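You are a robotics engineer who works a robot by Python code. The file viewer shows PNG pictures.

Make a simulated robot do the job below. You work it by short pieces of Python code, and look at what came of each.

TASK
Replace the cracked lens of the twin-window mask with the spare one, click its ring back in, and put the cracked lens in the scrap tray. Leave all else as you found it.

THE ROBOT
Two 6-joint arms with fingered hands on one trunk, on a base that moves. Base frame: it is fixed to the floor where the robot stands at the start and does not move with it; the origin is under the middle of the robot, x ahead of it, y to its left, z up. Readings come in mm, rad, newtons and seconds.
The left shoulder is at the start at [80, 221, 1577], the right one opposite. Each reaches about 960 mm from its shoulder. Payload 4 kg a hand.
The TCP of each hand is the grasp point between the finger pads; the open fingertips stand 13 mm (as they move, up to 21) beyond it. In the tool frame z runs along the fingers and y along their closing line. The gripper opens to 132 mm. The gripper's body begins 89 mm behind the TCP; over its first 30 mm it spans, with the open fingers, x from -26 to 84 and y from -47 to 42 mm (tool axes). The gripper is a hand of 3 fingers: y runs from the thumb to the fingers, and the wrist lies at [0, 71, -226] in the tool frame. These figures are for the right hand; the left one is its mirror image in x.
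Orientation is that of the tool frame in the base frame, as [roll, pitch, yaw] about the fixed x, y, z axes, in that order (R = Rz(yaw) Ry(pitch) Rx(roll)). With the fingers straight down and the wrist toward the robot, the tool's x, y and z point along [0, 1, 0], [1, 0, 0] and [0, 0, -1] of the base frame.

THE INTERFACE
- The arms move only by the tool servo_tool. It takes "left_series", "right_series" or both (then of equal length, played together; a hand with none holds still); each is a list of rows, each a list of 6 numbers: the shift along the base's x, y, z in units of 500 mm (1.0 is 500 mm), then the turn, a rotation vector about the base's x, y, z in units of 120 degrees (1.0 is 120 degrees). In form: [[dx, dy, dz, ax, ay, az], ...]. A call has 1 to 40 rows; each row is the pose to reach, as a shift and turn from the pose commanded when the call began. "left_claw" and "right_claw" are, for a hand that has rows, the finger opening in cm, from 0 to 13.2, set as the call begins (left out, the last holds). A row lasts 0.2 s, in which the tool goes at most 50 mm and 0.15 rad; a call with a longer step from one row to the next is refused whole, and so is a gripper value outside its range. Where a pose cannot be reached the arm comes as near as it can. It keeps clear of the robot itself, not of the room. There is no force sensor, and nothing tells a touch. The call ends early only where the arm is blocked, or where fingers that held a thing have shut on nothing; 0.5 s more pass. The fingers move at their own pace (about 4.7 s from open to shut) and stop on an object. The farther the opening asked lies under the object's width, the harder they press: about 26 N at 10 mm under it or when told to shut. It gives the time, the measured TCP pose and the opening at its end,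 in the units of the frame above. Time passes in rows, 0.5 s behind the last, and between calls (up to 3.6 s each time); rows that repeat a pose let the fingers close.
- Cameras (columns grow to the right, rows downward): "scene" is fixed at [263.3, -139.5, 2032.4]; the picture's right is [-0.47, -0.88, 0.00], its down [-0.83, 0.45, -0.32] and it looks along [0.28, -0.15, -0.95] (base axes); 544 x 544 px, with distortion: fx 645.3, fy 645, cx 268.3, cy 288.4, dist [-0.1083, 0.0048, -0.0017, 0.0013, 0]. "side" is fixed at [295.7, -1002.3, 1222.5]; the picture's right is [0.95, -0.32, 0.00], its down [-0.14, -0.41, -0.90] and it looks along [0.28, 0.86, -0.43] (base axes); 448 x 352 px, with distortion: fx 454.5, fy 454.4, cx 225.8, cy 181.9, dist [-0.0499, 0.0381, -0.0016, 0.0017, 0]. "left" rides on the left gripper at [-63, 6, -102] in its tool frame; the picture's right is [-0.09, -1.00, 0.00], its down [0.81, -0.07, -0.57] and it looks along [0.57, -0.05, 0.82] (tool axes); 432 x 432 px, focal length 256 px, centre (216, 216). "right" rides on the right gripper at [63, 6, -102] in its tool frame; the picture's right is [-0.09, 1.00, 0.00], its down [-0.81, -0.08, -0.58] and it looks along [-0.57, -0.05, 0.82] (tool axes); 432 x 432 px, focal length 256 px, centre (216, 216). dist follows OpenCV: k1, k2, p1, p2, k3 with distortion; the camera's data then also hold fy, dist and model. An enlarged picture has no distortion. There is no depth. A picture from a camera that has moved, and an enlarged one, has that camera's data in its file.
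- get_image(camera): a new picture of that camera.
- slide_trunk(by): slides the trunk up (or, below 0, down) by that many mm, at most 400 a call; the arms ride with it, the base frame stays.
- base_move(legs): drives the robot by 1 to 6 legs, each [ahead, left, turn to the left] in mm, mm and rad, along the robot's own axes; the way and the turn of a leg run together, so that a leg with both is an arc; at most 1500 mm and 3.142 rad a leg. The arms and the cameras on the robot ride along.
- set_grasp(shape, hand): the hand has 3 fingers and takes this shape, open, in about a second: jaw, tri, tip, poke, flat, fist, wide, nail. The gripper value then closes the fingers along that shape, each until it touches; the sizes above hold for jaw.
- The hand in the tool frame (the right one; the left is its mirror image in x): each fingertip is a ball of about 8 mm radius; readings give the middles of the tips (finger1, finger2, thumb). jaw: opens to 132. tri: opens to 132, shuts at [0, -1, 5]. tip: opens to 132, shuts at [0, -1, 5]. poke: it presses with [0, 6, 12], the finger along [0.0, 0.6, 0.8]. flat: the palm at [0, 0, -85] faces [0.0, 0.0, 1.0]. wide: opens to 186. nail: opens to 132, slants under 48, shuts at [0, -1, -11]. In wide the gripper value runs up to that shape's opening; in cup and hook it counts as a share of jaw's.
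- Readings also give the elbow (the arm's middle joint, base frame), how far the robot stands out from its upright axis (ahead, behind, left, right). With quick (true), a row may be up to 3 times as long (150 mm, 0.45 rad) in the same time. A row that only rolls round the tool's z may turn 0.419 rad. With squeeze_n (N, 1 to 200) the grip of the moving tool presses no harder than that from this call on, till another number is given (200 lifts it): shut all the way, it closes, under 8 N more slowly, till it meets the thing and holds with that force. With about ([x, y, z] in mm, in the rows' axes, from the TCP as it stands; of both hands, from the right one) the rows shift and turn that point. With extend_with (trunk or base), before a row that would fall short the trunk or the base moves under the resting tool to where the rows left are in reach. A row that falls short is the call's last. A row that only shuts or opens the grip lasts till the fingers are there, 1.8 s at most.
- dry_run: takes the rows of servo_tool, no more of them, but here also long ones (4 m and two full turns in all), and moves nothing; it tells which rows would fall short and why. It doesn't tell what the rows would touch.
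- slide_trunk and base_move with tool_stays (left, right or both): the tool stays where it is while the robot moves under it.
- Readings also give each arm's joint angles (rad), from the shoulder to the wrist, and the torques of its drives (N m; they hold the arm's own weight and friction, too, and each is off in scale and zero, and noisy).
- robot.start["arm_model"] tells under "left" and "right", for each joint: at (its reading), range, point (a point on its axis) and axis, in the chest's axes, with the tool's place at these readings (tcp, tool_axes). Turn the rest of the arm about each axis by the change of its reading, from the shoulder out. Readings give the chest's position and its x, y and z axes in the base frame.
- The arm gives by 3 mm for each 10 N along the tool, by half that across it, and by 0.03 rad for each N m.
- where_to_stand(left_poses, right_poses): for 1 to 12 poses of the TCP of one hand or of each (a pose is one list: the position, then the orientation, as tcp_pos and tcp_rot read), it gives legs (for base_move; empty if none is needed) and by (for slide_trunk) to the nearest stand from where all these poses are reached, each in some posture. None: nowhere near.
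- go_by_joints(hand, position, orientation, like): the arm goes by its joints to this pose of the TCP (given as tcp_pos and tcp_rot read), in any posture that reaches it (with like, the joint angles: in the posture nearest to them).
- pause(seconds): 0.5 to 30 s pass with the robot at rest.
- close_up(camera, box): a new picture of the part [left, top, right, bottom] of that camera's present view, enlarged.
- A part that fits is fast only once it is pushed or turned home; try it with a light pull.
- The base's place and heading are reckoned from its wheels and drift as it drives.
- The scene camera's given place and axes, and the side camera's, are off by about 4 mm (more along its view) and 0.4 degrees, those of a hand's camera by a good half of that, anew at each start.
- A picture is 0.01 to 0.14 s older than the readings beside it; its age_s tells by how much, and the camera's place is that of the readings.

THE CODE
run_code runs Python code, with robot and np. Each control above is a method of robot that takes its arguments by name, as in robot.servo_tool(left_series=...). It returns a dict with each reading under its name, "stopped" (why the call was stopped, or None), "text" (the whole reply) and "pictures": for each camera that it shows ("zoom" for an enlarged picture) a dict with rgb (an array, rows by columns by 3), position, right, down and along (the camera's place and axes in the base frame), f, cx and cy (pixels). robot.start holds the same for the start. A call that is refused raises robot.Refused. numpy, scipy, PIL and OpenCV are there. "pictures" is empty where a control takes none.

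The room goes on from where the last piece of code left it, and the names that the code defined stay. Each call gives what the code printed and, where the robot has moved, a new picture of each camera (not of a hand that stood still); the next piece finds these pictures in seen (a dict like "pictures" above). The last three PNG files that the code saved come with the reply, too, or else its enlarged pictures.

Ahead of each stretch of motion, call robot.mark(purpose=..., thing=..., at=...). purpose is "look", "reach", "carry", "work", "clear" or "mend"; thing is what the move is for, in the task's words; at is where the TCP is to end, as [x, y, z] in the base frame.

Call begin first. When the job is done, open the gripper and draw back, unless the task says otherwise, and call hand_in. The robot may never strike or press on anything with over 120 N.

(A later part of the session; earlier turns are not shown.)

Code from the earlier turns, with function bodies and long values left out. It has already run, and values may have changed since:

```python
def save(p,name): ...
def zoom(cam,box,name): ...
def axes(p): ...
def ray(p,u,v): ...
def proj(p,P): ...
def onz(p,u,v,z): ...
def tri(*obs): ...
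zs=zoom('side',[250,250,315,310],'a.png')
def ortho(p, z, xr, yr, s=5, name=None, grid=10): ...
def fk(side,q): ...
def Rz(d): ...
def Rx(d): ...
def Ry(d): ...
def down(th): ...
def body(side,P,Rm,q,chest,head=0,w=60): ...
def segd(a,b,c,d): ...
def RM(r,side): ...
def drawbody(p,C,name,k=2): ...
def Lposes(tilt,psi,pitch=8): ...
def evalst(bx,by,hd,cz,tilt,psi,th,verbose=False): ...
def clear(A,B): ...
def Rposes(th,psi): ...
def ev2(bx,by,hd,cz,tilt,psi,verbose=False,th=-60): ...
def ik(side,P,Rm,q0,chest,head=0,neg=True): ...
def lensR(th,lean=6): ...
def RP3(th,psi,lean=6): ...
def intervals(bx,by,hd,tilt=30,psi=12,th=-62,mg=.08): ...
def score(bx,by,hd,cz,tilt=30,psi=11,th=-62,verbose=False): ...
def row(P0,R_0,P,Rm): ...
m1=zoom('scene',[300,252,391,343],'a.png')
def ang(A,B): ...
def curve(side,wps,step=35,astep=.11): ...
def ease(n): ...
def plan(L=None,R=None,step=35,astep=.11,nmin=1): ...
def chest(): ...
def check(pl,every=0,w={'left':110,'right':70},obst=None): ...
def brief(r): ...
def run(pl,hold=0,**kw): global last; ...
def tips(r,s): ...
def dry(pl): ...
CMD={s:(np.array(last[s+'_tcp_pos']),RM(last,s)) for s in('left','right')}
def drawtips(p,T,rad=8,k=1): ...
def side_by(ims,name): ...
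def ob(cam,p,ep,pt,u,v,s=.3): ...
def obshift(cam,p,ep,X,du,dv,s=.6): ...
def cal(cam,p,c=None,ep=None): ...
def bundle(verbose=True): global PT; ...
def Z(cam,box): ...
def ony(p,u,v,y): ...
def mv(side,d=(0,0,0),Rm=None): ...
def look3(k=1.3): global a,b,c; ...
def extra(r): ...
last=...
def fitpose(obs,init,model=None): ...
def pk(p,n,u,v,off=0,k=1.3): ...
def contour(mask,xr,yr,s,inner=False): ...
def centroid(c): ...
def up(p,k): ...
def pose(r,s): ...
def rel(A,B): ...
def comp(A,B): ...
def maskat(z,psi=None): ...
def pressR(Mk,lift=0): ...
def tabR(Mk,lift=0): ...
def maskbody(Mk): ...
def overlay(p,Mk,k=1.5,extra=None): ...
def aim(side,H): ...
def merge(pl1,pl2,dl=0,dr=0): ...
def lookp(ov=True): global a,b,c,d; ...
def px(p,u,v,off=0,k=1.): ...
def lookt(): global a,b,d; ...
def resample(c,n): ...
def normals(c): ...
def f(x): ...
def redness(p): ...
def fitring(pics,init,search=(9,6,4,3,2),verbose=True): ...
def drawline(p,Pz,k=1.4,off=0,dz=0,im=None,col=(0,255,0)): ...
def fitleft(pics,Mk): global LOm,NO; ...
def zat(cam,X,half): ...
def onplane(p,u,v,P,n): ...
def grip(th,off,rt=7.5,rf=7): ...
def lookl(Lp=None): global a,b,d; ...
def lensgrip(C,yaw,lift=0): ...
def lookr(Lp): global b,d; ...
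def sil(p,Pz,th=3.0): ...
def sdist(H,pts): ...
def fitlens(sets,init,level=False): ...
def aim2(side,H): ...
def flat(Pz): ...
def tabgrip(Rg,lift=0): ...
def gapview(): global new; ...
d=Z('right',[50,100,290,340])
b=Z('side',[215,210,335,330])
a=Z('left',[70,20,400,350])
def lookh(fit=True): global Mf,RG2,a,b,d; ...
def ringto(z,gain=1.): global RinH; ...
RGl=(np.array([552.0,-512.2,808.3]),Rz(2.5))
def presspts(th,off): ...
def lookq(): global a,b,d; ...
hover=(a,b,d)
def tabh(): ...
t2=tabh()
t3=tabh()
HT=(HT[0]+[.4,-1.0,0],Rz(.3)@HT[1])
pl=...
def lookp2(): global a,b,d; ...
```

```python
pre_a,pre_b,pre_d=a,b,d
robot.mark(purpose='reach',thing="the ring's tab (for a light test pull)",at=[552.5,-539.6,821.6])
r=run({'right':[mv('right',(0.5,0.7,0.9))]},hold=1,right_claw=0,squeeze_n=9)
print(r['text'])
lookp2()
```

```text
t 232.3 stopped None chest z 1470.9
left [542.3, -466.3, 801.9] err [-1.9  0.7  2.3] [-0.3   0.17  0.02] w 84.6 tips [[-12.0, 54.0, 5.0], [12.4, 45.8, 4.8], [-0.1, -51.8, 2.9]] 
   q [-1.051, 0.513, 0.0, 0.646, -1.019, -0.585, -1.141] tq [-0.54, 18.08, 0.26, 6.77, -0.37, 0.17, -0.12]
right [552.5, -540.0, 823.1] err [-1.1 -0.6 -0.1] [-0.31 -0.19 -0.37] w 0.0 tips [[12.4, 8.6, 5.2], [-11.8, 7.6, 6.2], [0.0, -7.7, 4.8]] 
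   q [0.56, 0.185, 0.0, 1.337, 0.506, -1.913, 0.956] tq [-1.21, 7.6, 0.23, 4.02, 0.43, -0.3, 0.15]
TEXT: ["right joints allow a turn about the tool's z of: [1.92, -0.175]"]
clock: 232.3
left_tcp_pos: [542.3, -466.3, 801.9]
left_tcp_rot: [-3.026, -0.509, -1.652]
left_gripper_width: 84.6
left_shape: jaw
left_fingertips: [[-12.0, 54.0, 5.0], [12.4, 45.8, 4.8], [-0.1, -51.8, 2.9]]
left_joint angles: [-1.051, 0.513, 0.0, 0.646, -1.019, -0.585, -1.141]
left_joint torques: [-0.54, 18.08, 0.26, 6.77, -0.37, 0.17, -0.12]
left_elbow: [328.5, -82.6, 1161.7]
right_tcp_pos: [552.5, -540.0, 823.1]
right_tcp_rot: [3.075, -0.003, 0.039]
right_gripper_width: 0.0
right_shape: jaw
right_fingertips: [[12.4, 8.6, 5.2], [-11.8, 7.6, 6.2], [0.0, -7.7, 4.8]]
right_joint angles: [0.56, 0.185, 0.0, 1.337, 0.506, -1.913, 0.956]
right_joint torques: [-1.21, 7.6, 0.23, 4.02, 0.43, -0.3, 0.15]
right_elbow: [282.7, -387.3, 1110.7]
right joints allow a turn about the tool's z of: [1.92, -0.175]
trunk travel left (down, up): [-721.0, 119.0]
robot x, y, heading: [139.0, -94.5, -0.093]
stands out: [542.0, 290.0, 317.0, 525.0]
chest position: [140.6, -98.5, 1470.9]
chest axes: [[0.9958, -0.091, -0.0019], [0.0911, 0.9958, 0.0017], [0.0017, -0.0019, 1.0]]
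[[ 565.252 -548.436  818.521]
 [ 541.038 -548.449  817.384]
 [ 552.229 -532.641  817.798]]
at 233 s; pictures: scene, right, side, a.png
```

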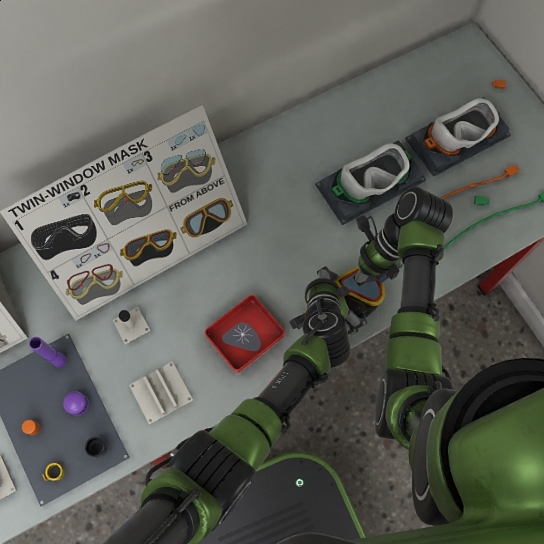

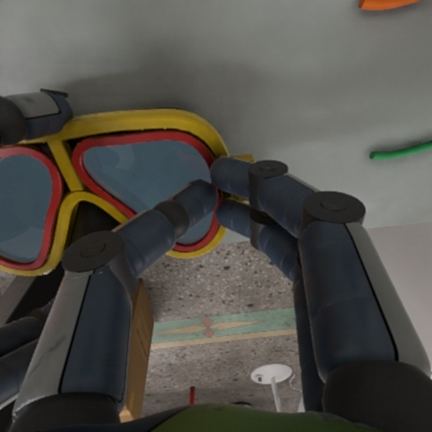

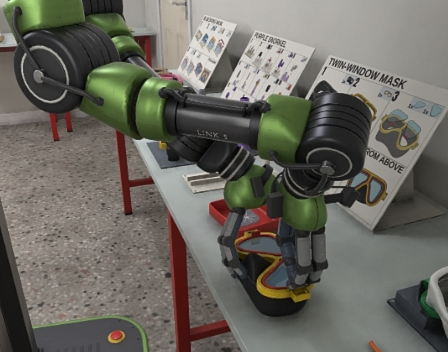

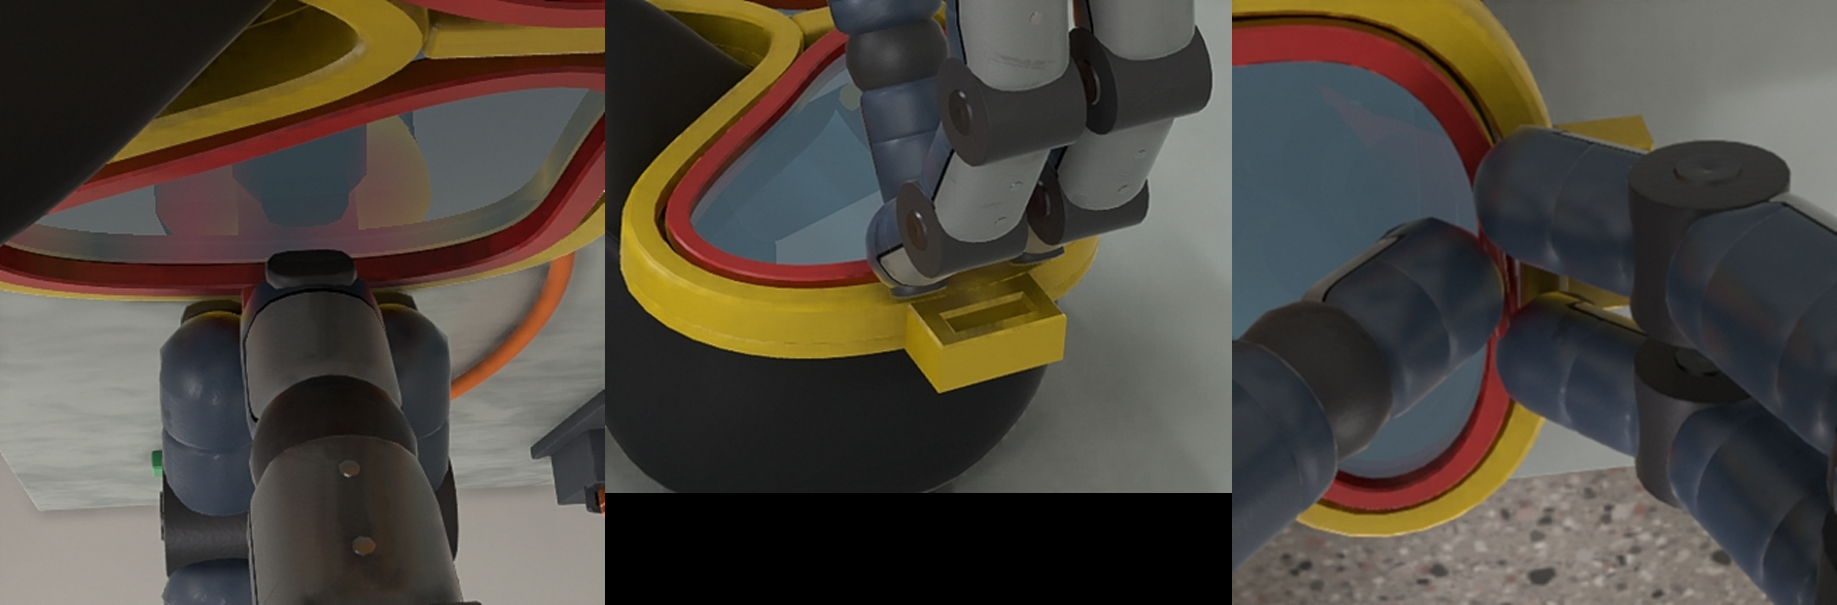

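```python
p1=Z('right',[185,160,255,230]);p2=tabh();p3=Z('side',[275,268,325,307])
side_by([up(p1,1.5),up(p2,1.5),up(p3,1.5)],'a.png')
g_a,g_b,g_d=a,b,d
```

```text
at 235 s; pictures: a.png
```

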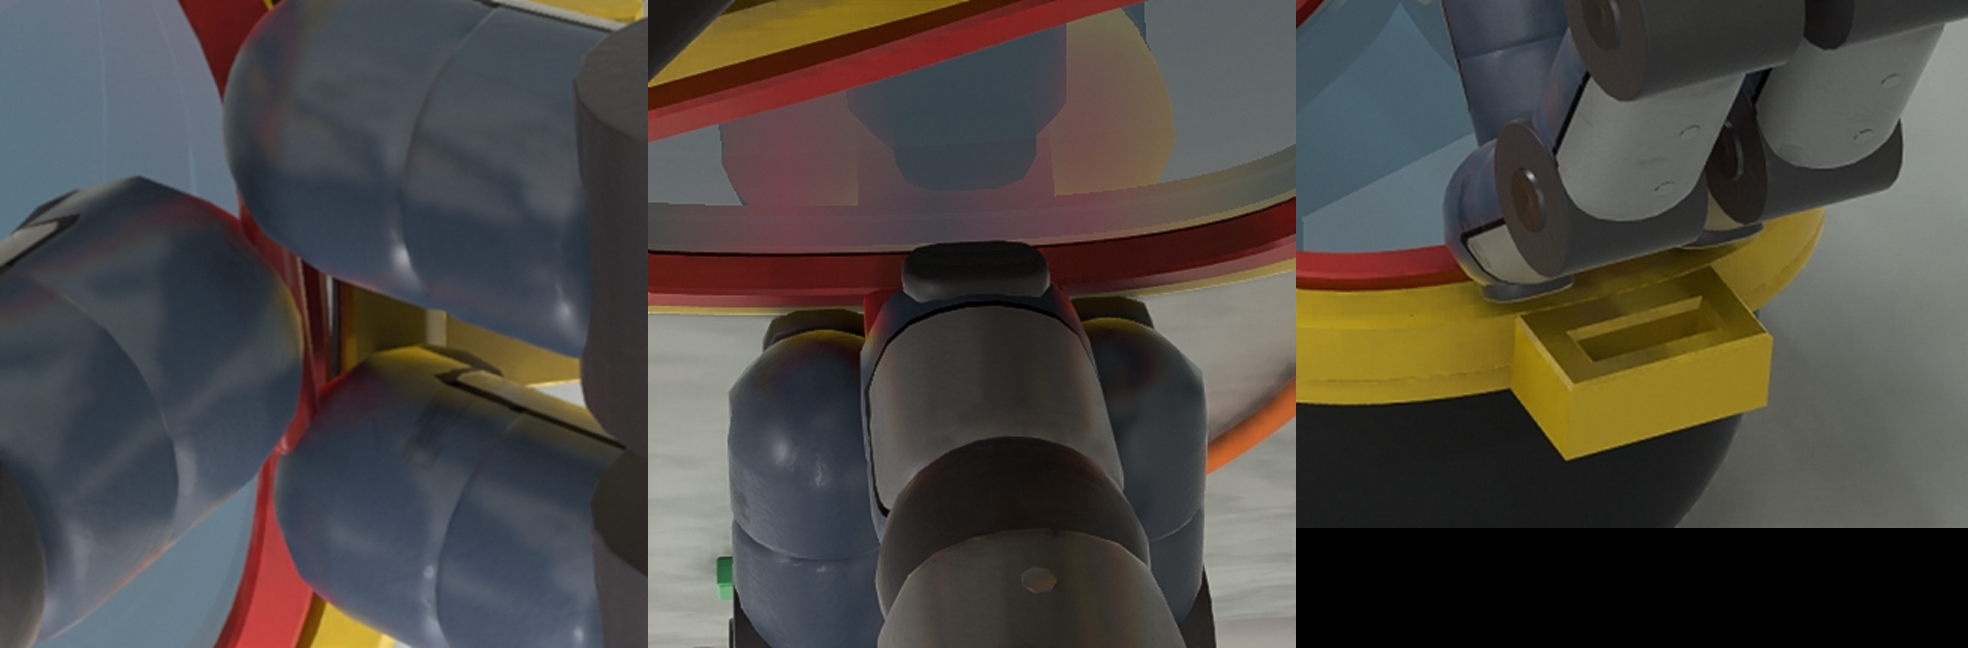

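```python
robot.mark(purpose='work',thing='the ring (light pull to check that it has clicked in)',at=[552.5,-540,825])
t0=tabh()
r=run({'right':[mv('right',(0,0,1.1)),mv('right',(0,0,2.2))]},hold=1)
t1=tabh()
lookp2()
side_by([up(t0,1.5),up(t1,1.5),up(Z('right',[185,160,255,230]),1.5)],'b.png')
```

```text
t 236.0 stopped None chest z 1470.9
left [542.1, -466.7, 802.0] err [-2.1  0.3  2.4] [-0.36  0.17 -0.04] w 84.6 tips [[-12.0, 54.0, 5.0], [12.4, 45.8, 4.8], [-0.1, -51.8, 2.9]] 
   q [-1.051, 0.511, 0.0, 0.653, -1.016, -0.586, -1.147] tq [-0.5, 17.4, 0.56, 6.49, -0.2, 0.18, -0.01]
right [554.4, -538.7, 823.7] err [ 0.8  0.7 -1.7] [-0.31 -0.19 -0.37] w 0.0 tips [[11.9, 7.5, 4.1], [-12.6, 6.4, 6.3], [1.2, -7.1, 4.6]] 
   q [0.559, 0.183, 0.0, 1.344, 0.508, -1.916, 0.962] tq [-1.6, 8.41, -0.11, 4.4, 0.66, -0.6, 0.2]
TEXT: ["right joints allow a turn about the tool's z of: [1.92, -0.175]"]
[[ 566.604 -545.986  820.144]
 [ 542.093 -545.99   817.802]
 [ 555.35  -531.88   818.641]]
at 237 s; pictures: scene, side, a.png, b.png
```

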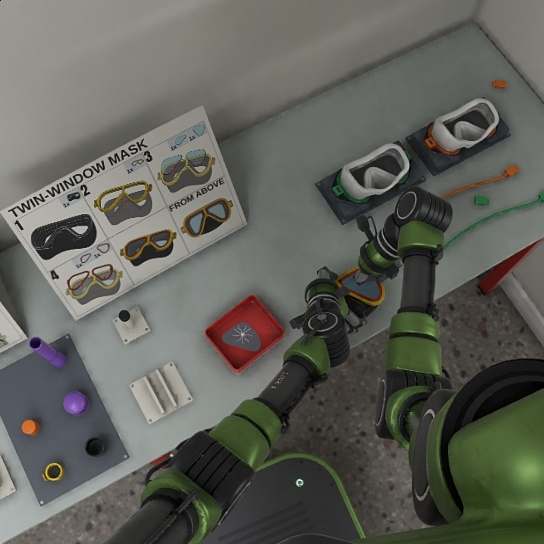

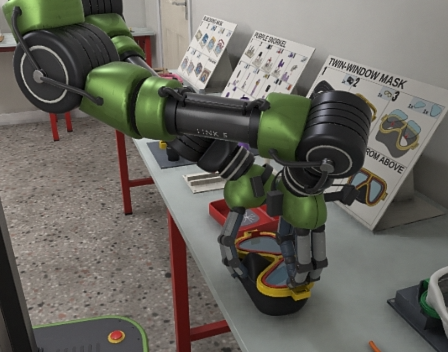

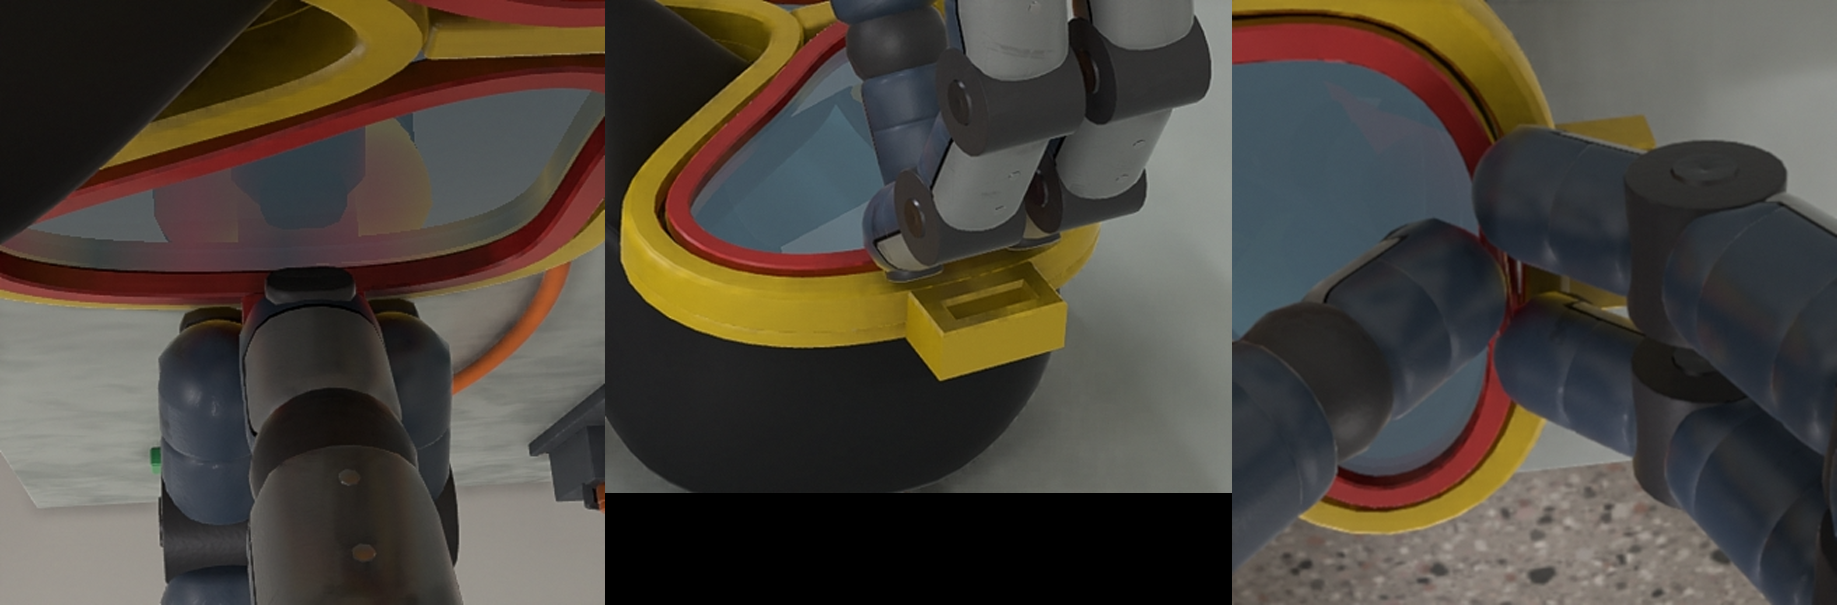

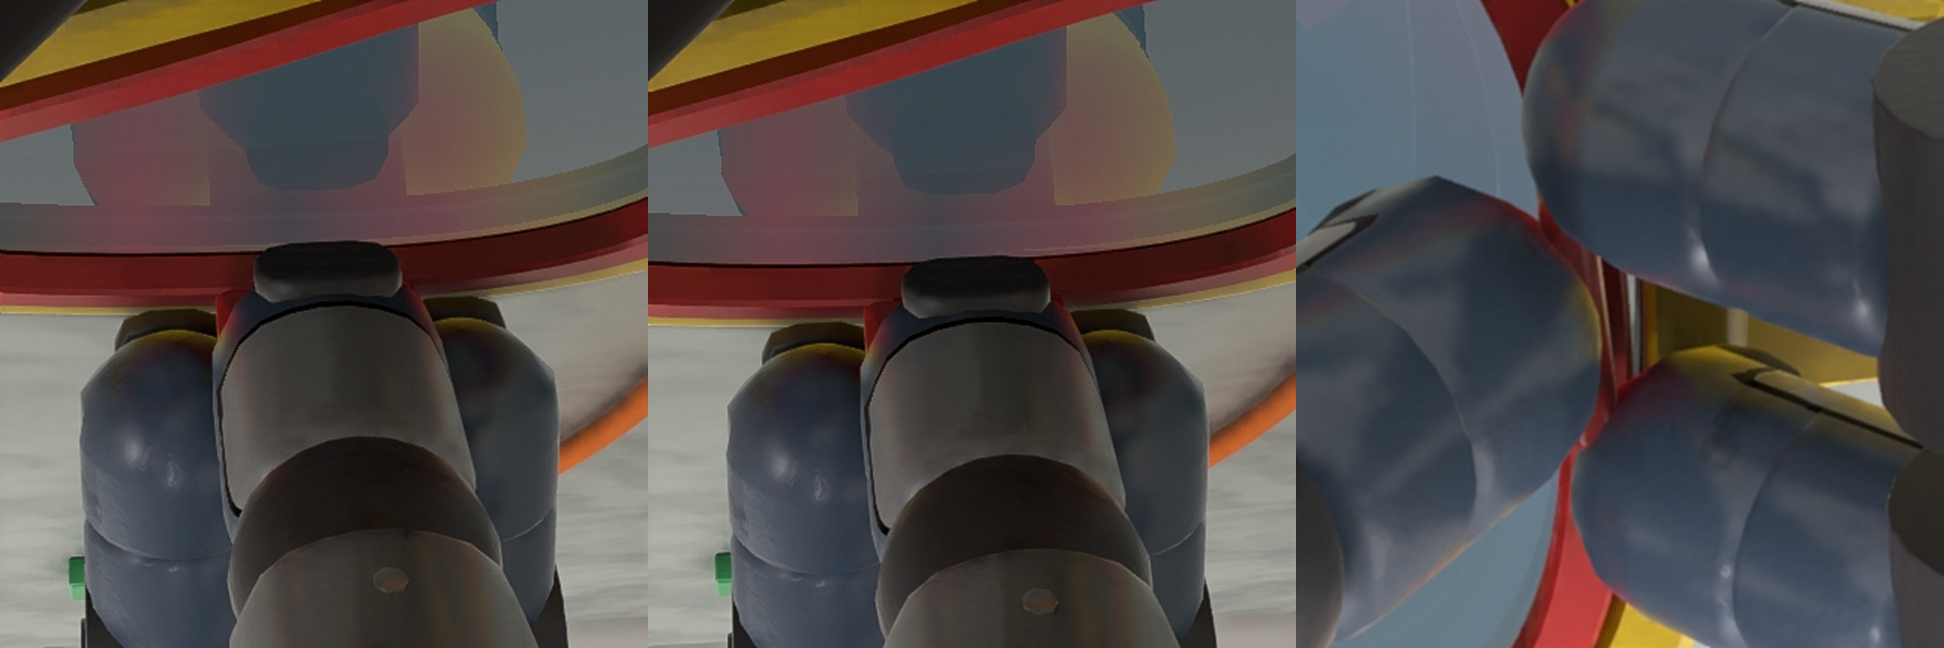

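```python
import cv2
def flow(A,B,box):
    x0,y0,x1,y1=box
    ga=cv2.cvtColor(A,cv2.COLOR_RGB2LAB).astype(np.float32);gb=cv2.cvtColor(B,cv2.COLOR_RGB2LAB).astype(np.float32)
    T=ga[y0:y1,x0:x1];m=14
    S=gb[max(y0-m,0):y1+m,max(x0-m,0):x1+m]
    T=cv2.resize(T,None,fx=4,fy=4,interpolation=cv2.INTER_CUBIC);S=cv2.resize(S,None,fx=4,fy=4,interpolation=cv2.INTER_CUBIC)
    res=cv2.matchTemplate(S,T,cv2.TM_SQDIFF);_,_,loc,_=cv2.minMaxLoc(res)
    return (loc[0]/4-(x0-max(x0-m,0)),loc[1]/4-(y0-max(y0-m,0)))
A=g_b['rgb'];B=b['rgb'];print(A.shape)
print('lug',flow(A,B,(215,235,335,290)))
# vertical profiles through ring and frame
def edges(img,x):
    col=img[:,x-2:x+3].astype(float).mean(1)
    red=(col[:,0]-col[:,1]);yel=(col[:,1]-col[:,2])
    out=[]
    for sig,th in((red,50),(yel,45)):
        s=sig-th;idx=np.where(s[:-1]*s[1:]<0)[0]
        out.append([round(i+s[i]/(s[i]-s[i+1]),1) for i in idx if i>150])
    return out
for x in (90,120,150,175):
    print(x,edges(A,x),edges(B,x))
side_by([up(g_b,2),up(b,2)],'a.png')
```

```text
(352, 448, 3)
lug (0.5, -8.75)
90 [[np.float64(181.6), np.float64(199.0)], [np.float64(198.6), np.float64(250.4)]] [[np.float64(174.1), np.float64(191.4)], [np.float64(191.0), np.float64(242.8)]]
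120 [[np.float64(187.8), np.float64(204.0)], [np.float64(204.0), np.float64(255.0)]] [[np.float64(180.3), np.float64(196.1)], [np.float64(196.2), np.float64(247.2)]]
150 [[np.float64(188.7), np.float64(204.7)], [np.float64(255.7)]] [[np.float64(180.9), np.float64(196.5)], [np.float64(197.0), np.float64(247.8)]]
175 [[np.float64(187.0), np.float64(202.8)], [np.float64(203.4), np.float64(254.0)]] [[np.float64(179.2), np.float64(194.6)], [np.float64(195.2), np.float64(246.1)]]
at 237 s; pictures: a.png
```

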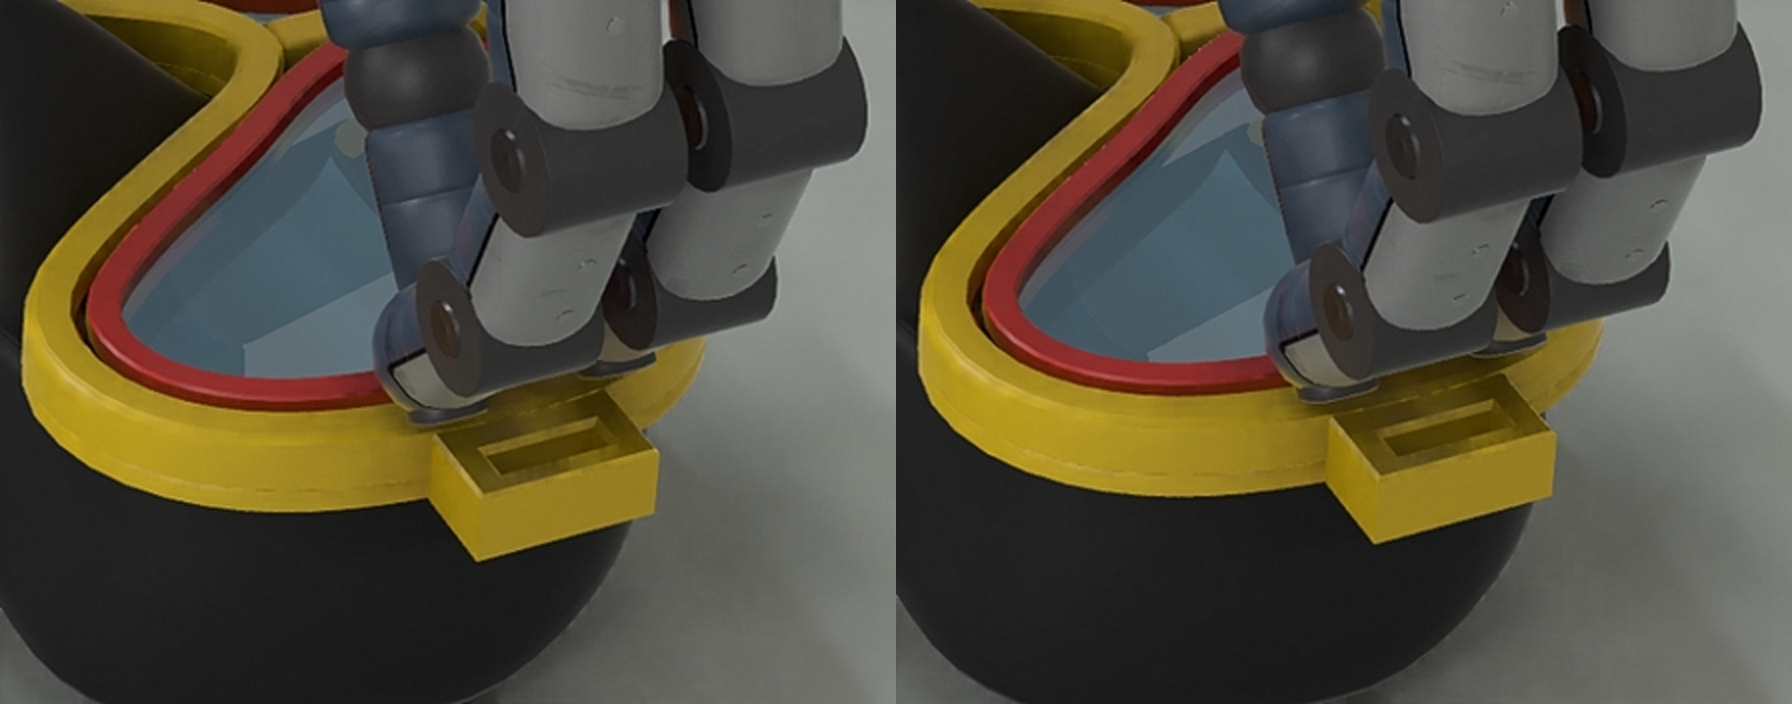

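```python
PR,MR=CMD['right'];PL,ML=CMD['left']
zl=ML[:,2]
for tgt,Rm in (((590,-630,880),Rx(-5)@down(-90)),((580,-620,900),Rx(-12)@Ry(-8)@down(-90)),((560,-630,920),Rx(-15)@Ry(-15)@down(-90))):
    pl=plan(R=[(PR+[0,0,25],MR),(np.array(tgt,float),Rm)],L=[(PL-zl*50,ML),(PL-zl*110+[-20,60,20],ML)])
    print(tgt,len(pl['right']),dry(pl))
```

```text
(590, -630, 880) 7 right hand would fall short: row 4, 5 (row 4: joint 5 at its end (1 is at the shoulder); short by 10.0 mm and 0.0 rad; another posture of the arm reaches the last pose; with extend_with the robot looks for a place from which the rows are in reach)
left fingertips at the last pose, as now bent (base frame): [[461.0, -344.0, 900.0], [467.0, -365.0, 913.0], [566.0, -357.0, 918.0]]
right fingertips at the last pose, as now bent (base frame): [[602.0, -637.0, 875.0], [578.0, -637.0, 875.0], [590.0, -623.0, 875.0]]
(580, -620, 900) 7 every row is in reach
left fingertips at the last pose, as now bent (base frame): [[461.0, -344.0, 900.0], [467.0, -365.0, 913.0], [566.0, -357.0, 918.0]]
right fingertips at the last pose, as now bent (base frame): [[592.0, -627.0, 898.0], [569.0, -628.0, 894.0], [580.0, -614.0, 894.0]]
(560, -630, 920) 7 right hand would fall short: row 4 (row 4: joint 5 at its end (1 is at the shoulder); short by 24.0 mm and 0.052 rad; another posture of the arm reaches the last pose; with extend_with the robot looks for a place from which the rows are in reach)
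left fingertips at the last pose, as now bent (base frame): [[461.0, -344.0, 900.0], [467.0, -365.0, 913.0], [566.0, -357.0, 918.0]]
right fingertips at the last pose, as now bent (base frame): [[573.0, -637.0, 920.0], [549.0, -638.0, 914.0], [561.0, -624.0, 914.0]]
at 239 s; pictures: scene, side
```

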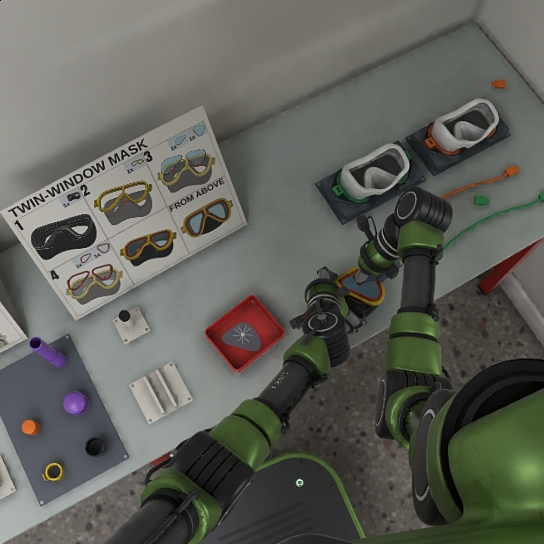

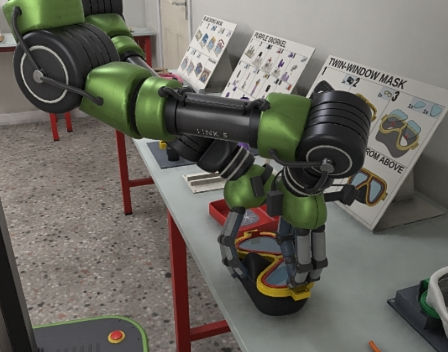

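```python
save=CMD['right']
CMD['right']=(PR+[0,0,-2.2],MR);P0=CMD['right'][0]
Rm=Rx(-12)@Ry(-10)@down(-90)
plR=plan(R=[(P0+[4,-2,22],Ry(-2)@MR),(np.array([600,-630,900.]),Rm)],step=28)
plL=plan(L=[(PL-zl*50,ML),(PL-zl*115+[-10,70,20],ML)],step=30)
plx=merge(plL,plR,8,0)
check(plx)
CMD['right']=save
print([p.round() for p,_ in plx['right']][:10]);print([p.round() for p,_ in plx['left']][7:])
```

```text
left rows 17 joint margin (0.53, 0, 0.09) max dq 0.17 end q [-0.96  0.05  0.    1.66 -0.53 -0.93 -1.81]
right rows 17 joint margin (0.04, 3, 0.02) max dq 0.05 end q [ 0.65  0.3   0.    1.4   0.48 -1.91  0.87]
arm gap ((35.2, 'palm', 'thb'), 1)
every row is in reach
left fingertips at the last pose, as now bent (base frame): [[471.0, -332.0, 905.0], [477.0, -353.0, 917.0], [575.0, -345.0, 922.0]]
right fingertips at the last pose, as now bent (base frame): [[612.0, -637.0, 900.0], [589.0, -638.0, 896.0], [600.0, -624.0, 896.0]]
[array([ 554., -540.,  829.]), array([ 557., -541.,  842.]), array([ 561., -545.,  855.]), array([ 567., -556.,  867.]), array([ 575., -573.,  878.]), array([ 585., -594.,  888.]), array([ 595., -618.,  897.]), array([ 600., -630.,  900.]), array([ 600., -630.,  900.]), array([ 600., -630.,  900.])]
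[array([ 544., -467.,  800.]), array([ 544., -464.,  806.]), array([ 542., -457.,  822.]), array([ 541., -446.,  839.]), array([ 539., -432.,  856.]), array([ 536., -415.,  872.]), array([ 533., -395.,  887.]), array([ 530., -373.,  902.]), array([ 527., -351.,  914.]), array([ 525., -341.,  920.])]
at 242 s; pictures: scene, side
```

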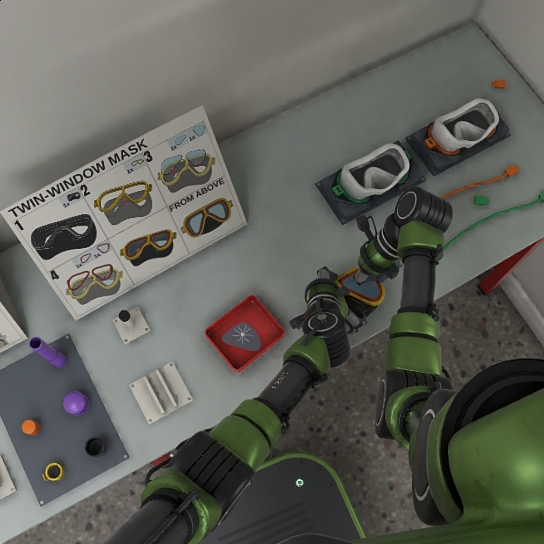

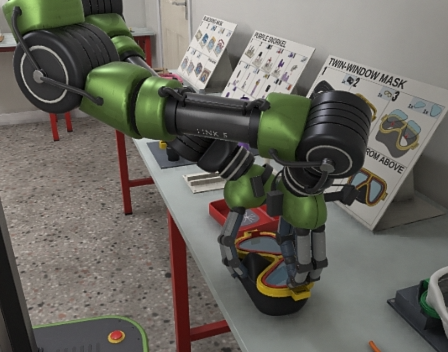

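```python
robot.mark(purpose='clear',thing='the ring and the twin-window mask',at=[600,-630,900])
r=run({'right':[mv('right',(0,0,-2.2))]},hold=1,right_claw=2.4,squeeze_n=200)
if r['stopped'] is None and r['right_gripper_width']>12:
    pl2={'right':plR['right'],'left':[CMD['left']]*len(plR['right'])}
    r=run(pl2,right_claw=6,left_claw=12)
side_by([up(Z('side',[215,215,335,325]),1.5),up(Z('left',[0,0,431,431]),1.5),up(Z('scene',[300,252,391,343]),1.2)],'a.png')
```

```text
t 242.6 stopped None chest z 1470.9
left [542.7, -468.0, 800.7] err [-1.5 -1.   1.1] [-0.3   0.17  0.02] w 84.7 tips [[-12.0, 54.0, 5.0], [12.4, 45.8, 4.8], [-0.1, -51.8, 2.9]] 
   q [-1.051, 0.513, 0.0, 0.646, -1.019, -0.585, -1.141] tq [-0.48, 17.9, 0.62, 6.47, -0.24, 0.06, -0.16]
right [553.1, -538.8, 822.7] err [-0.5  0.6 -0.5] [-0.31 -0.19 -0.37] w 17.2 tips [[11.8, 16.7, 4.9], [-12.5, 16.7, 5.1], [-0.6, -18.3, 4.5]] 
   q [0.559, 0.182, 0.0, 1.34, 0.506, -1.911, 0.958] tq [-1.31, 8.04, -0.24, 3.99, 0.41, -0.22, 0.11]
TEXT: ["right joints allow a turn about the tool's z of: [1.92, -0.175]"]
t 244.9 stopped None chest z 1470.9
left [542.7, -468.1, 800.6] err [-1.5 -1.1  1. ] [-0.41  0.28 -0.03] w 119.2 tips [[-12.0, 67.5, 4.9], [12.5, 66.7, 4.8], [1.0, -69.5, 3.9]] 
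   q [-1.051, 0.513, 0.0, 0.648, -1.018, -0.585, -1.143] tq [-0.51, 18.0, 0.04, 6.87, -0.43, 0.16, -0.06]
right [600.4, -628.2, 901.6] err [0.4 1.8 1.6] [ 0.18 -0.3  -0.35] w 59.4 tips [[12.5, 37.7, 5.0], [-11.7, 37.9, 5.4], [1.1, -38.3, 4.1]] 
   q [0.648, 0.284, 0.0, 1.436, 0.492, -1.918, 0.883] tq [-0.72, 9.52, -0.2, 4.31, 0.33, -0.02, 0.06]
TEXT: ["left joints allow a turn about the tool's z of: [0.698, -0.698]", "right joints allow a turn about the tool's z of: [2.094, -0.175]"]
at 245 s; pictures: scene, right, left, side, a.png
```

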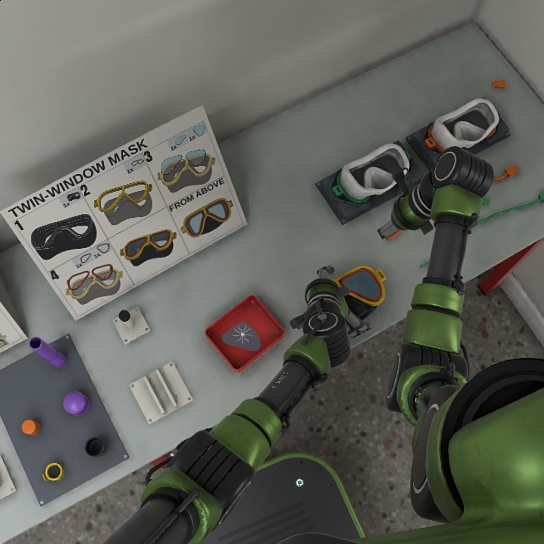

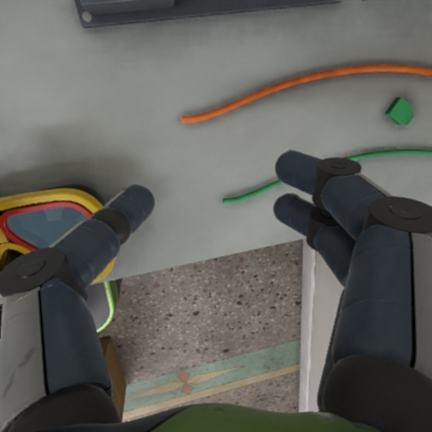

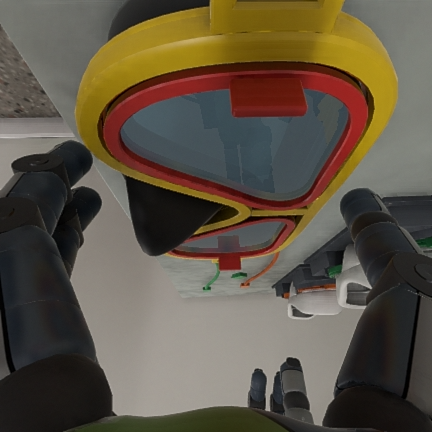

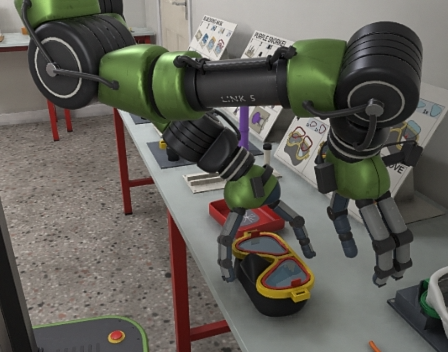

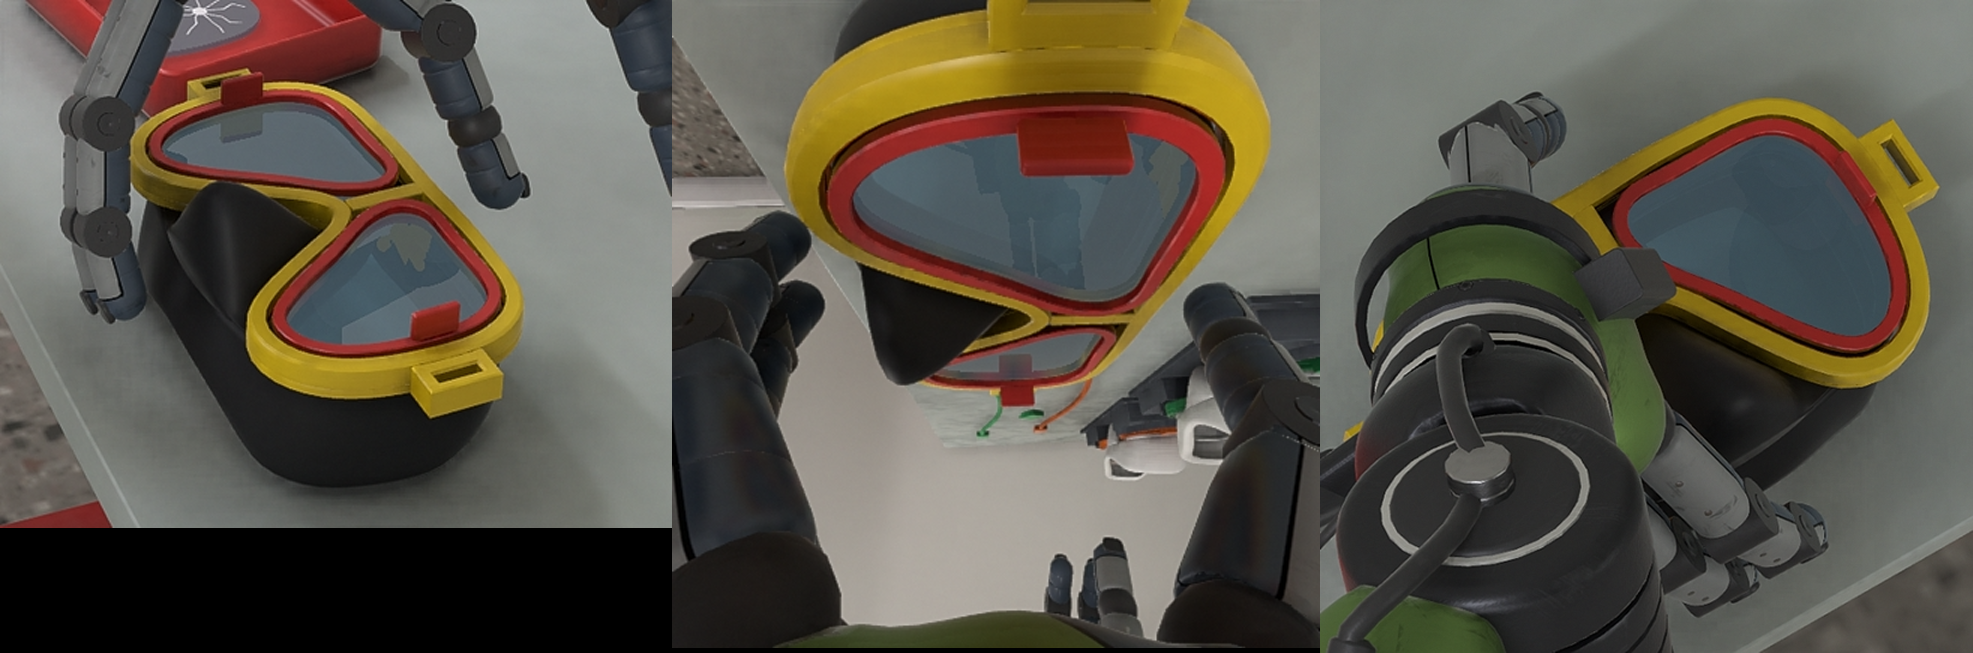

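```python
robot.mark(purpose='clear',thing='the twin-window mask',at=[float(x) for x in plL['left'][-1][0]])
r=run(plL)
f1=Z('scene',[300,252,391,343]);f2=Z('side',[250,250,315,310])
side_by([up(m1,1.5),up(f1,1.5)],'a.png')
side_by([up(zs,2),up(f2,2)],'b.png')
side_by([up(Z('scene',[195,285,295,385]),1.3),up(Z('side',[195,180,300,262]),2)],'c.png')
```

```text
t 248.1 stopped None chest z 1470.9
left [522.9, -341.1, 919.4] err [-2.3 -0.1 -0.2] [-0.29  0.27  0.02] w 119.2 tips [[-12.0, 67.5, 4.9], [12.5, 66.7, 4.8], [1.0, -69.5, 3.9]] 
   q [-0.962, 0.037, 0.0, 1.681, -0.534, -0.937, -1.805] tq [-0.85, 10.83, 0.14, 7.94, -0.4, 0.67, -0.02]
right [600.1, -629.5, 900.5] err [0.1 0.5 0.5] [ 0.18 -0.3  -0.35] w 59.4 tips [[12.5, 37.7, 5.0], [-11.7, 37.9, 5.4], [1.1, -38.3, 4.1]] 
   q [0.648, 0.286, 0.0, 1.431, 0.492, -1.916, 0.881] tq [-1.27, 9.63, 0.09, 3.94, 0.38, -0.02, 0.1]
TEXT: ["left joints allow a turn about the tool's z of: [0.698, -5.236]"]
at 248 s; pictures: scene, left, side, a.png, b.png, c.png
```

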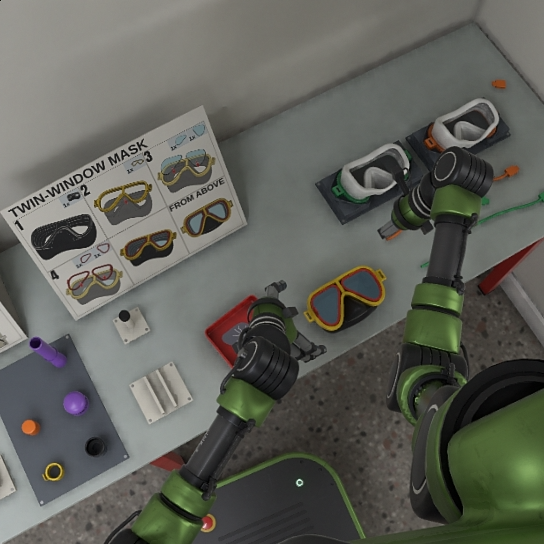

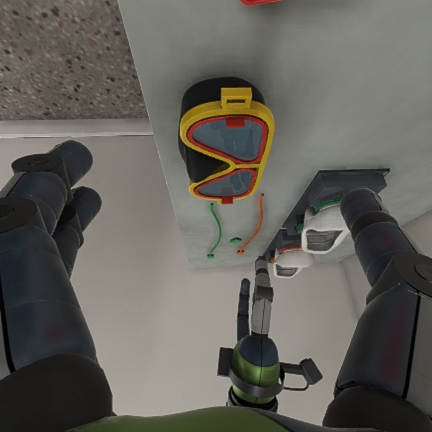

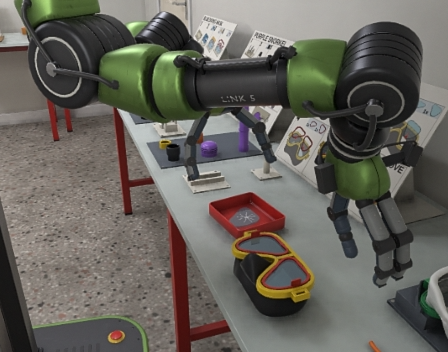

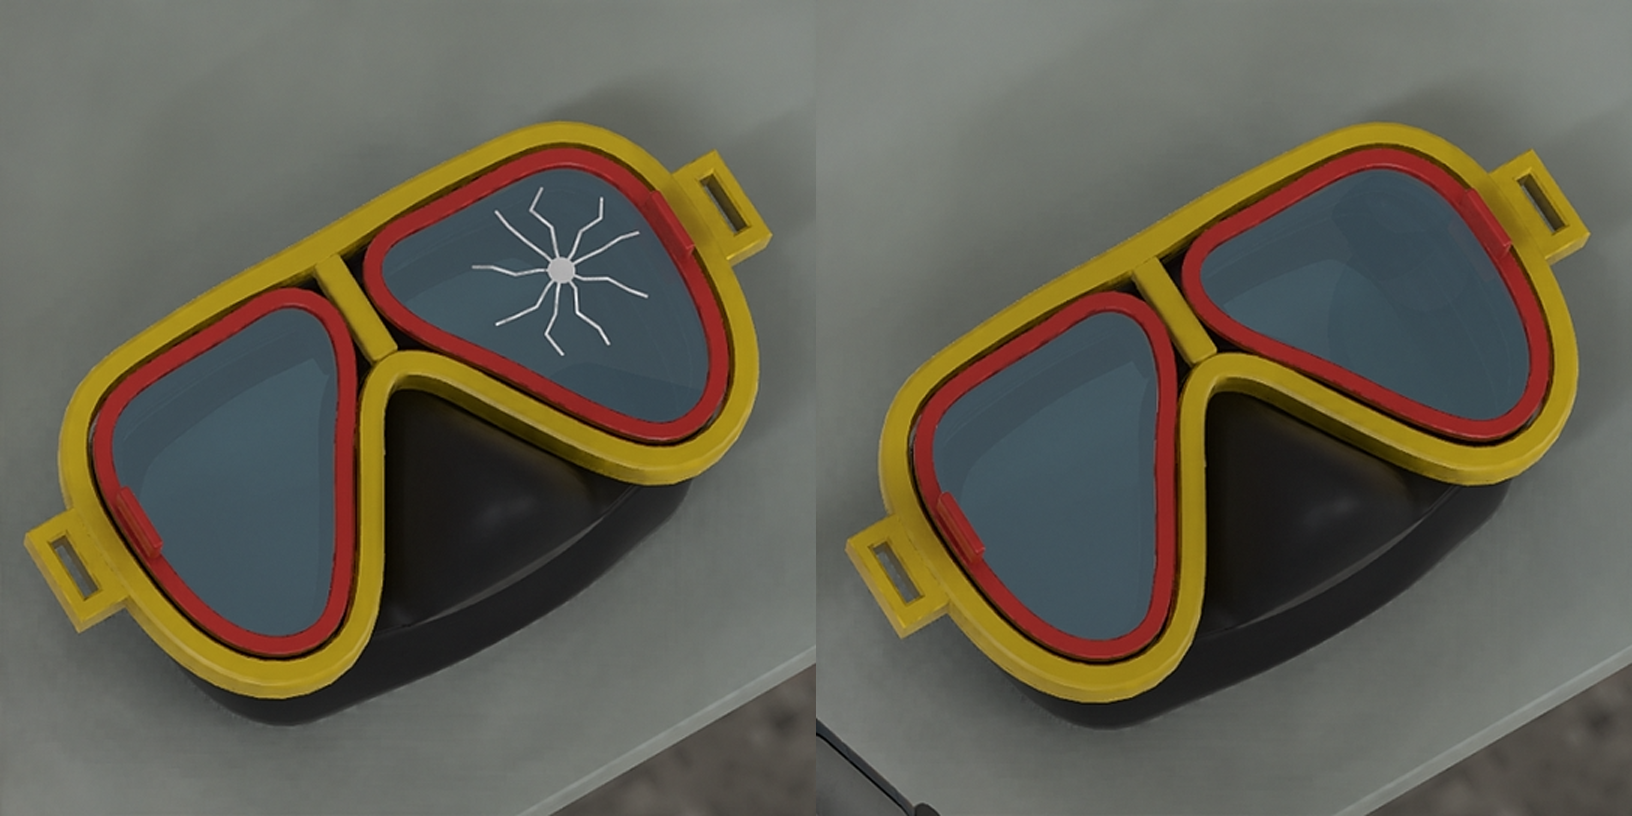

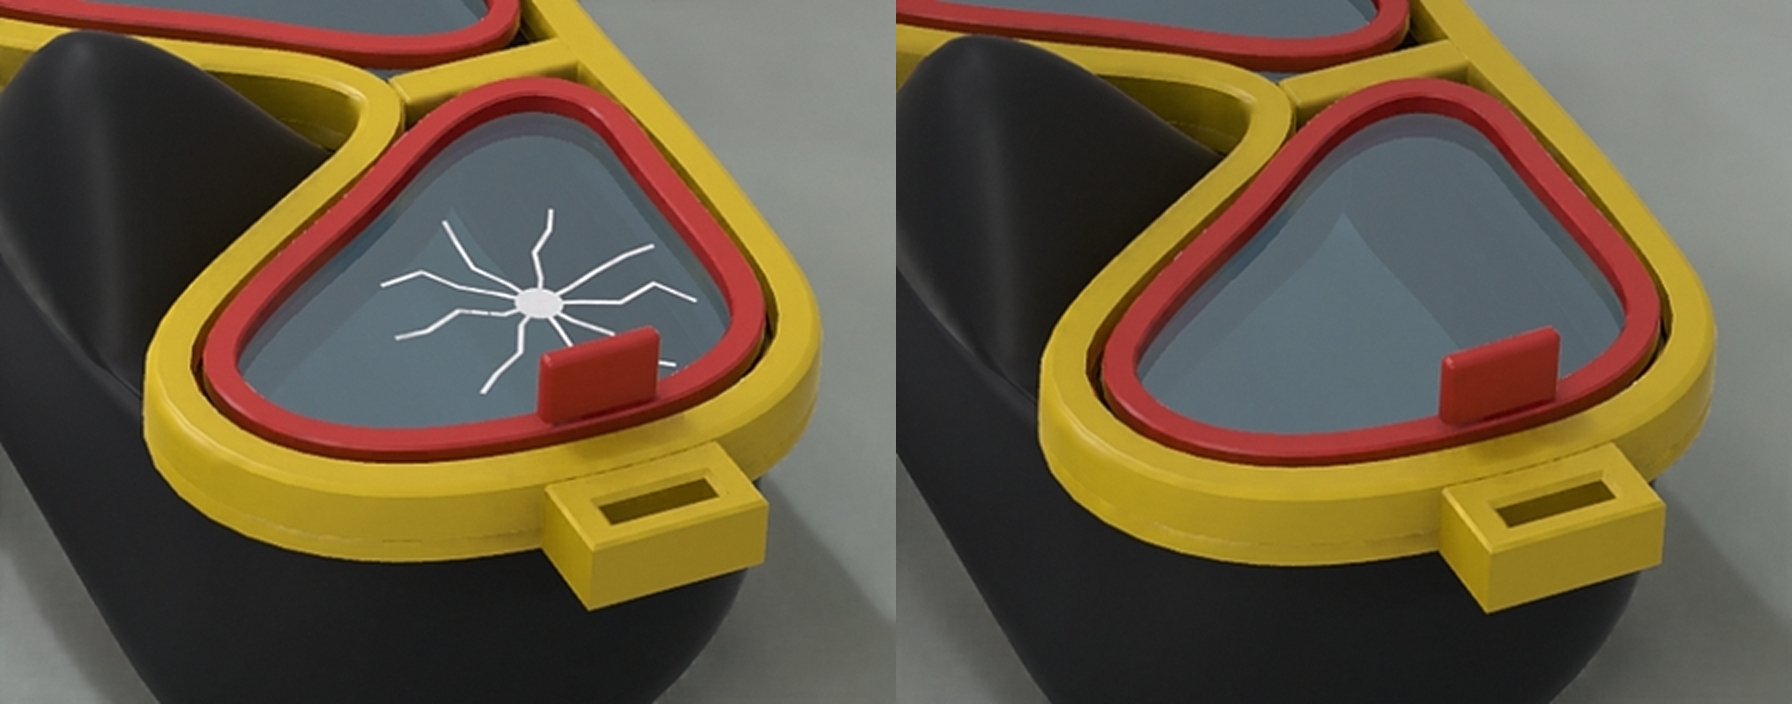

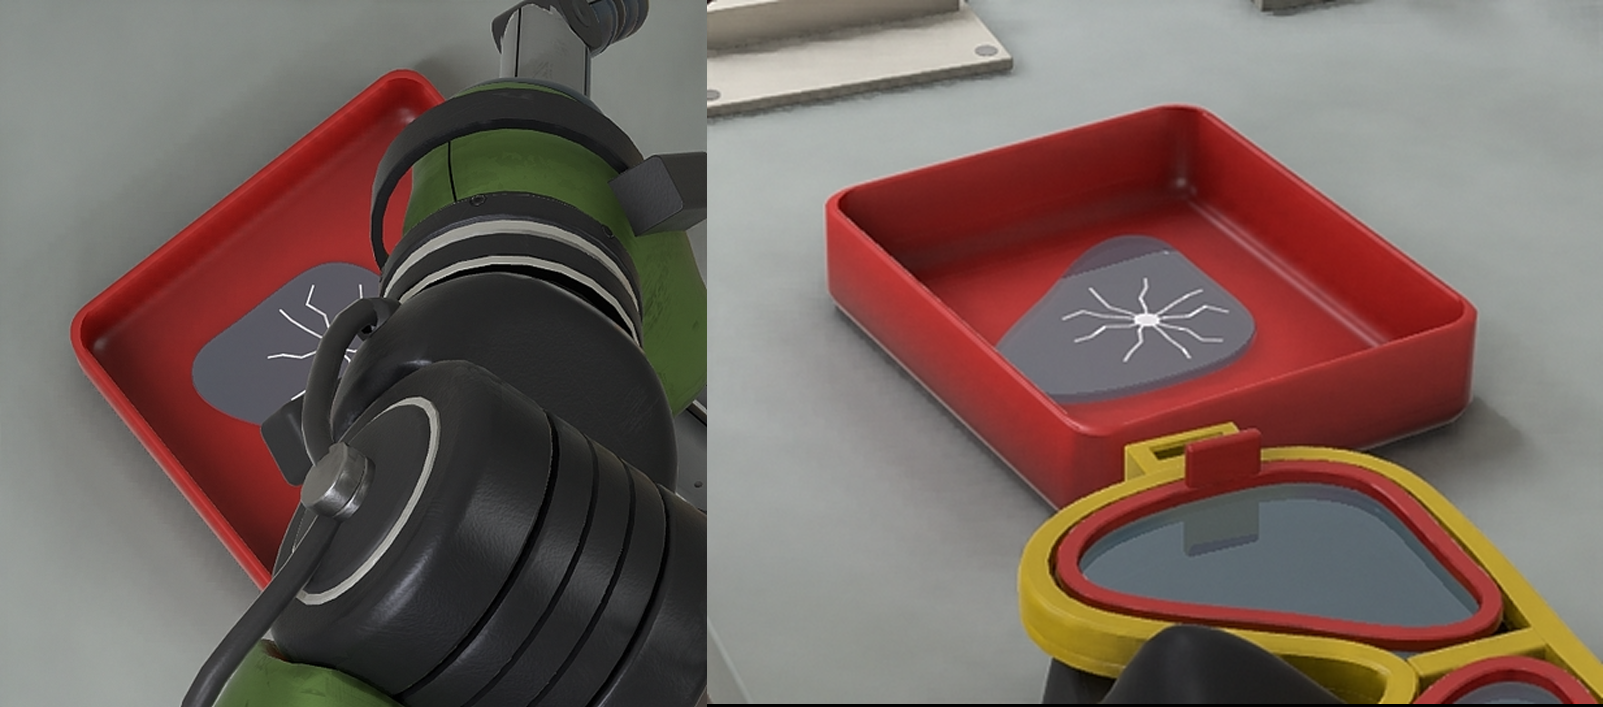

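```python
s0=robot.start['pictures']['scene'];s1=robot.get_image(camera='scene')['pictures']['scene']
side_by([up(s0,1.7),up(s1,1.7)],'a.png')
```

```text
at 248 s; pictures: a.png
```

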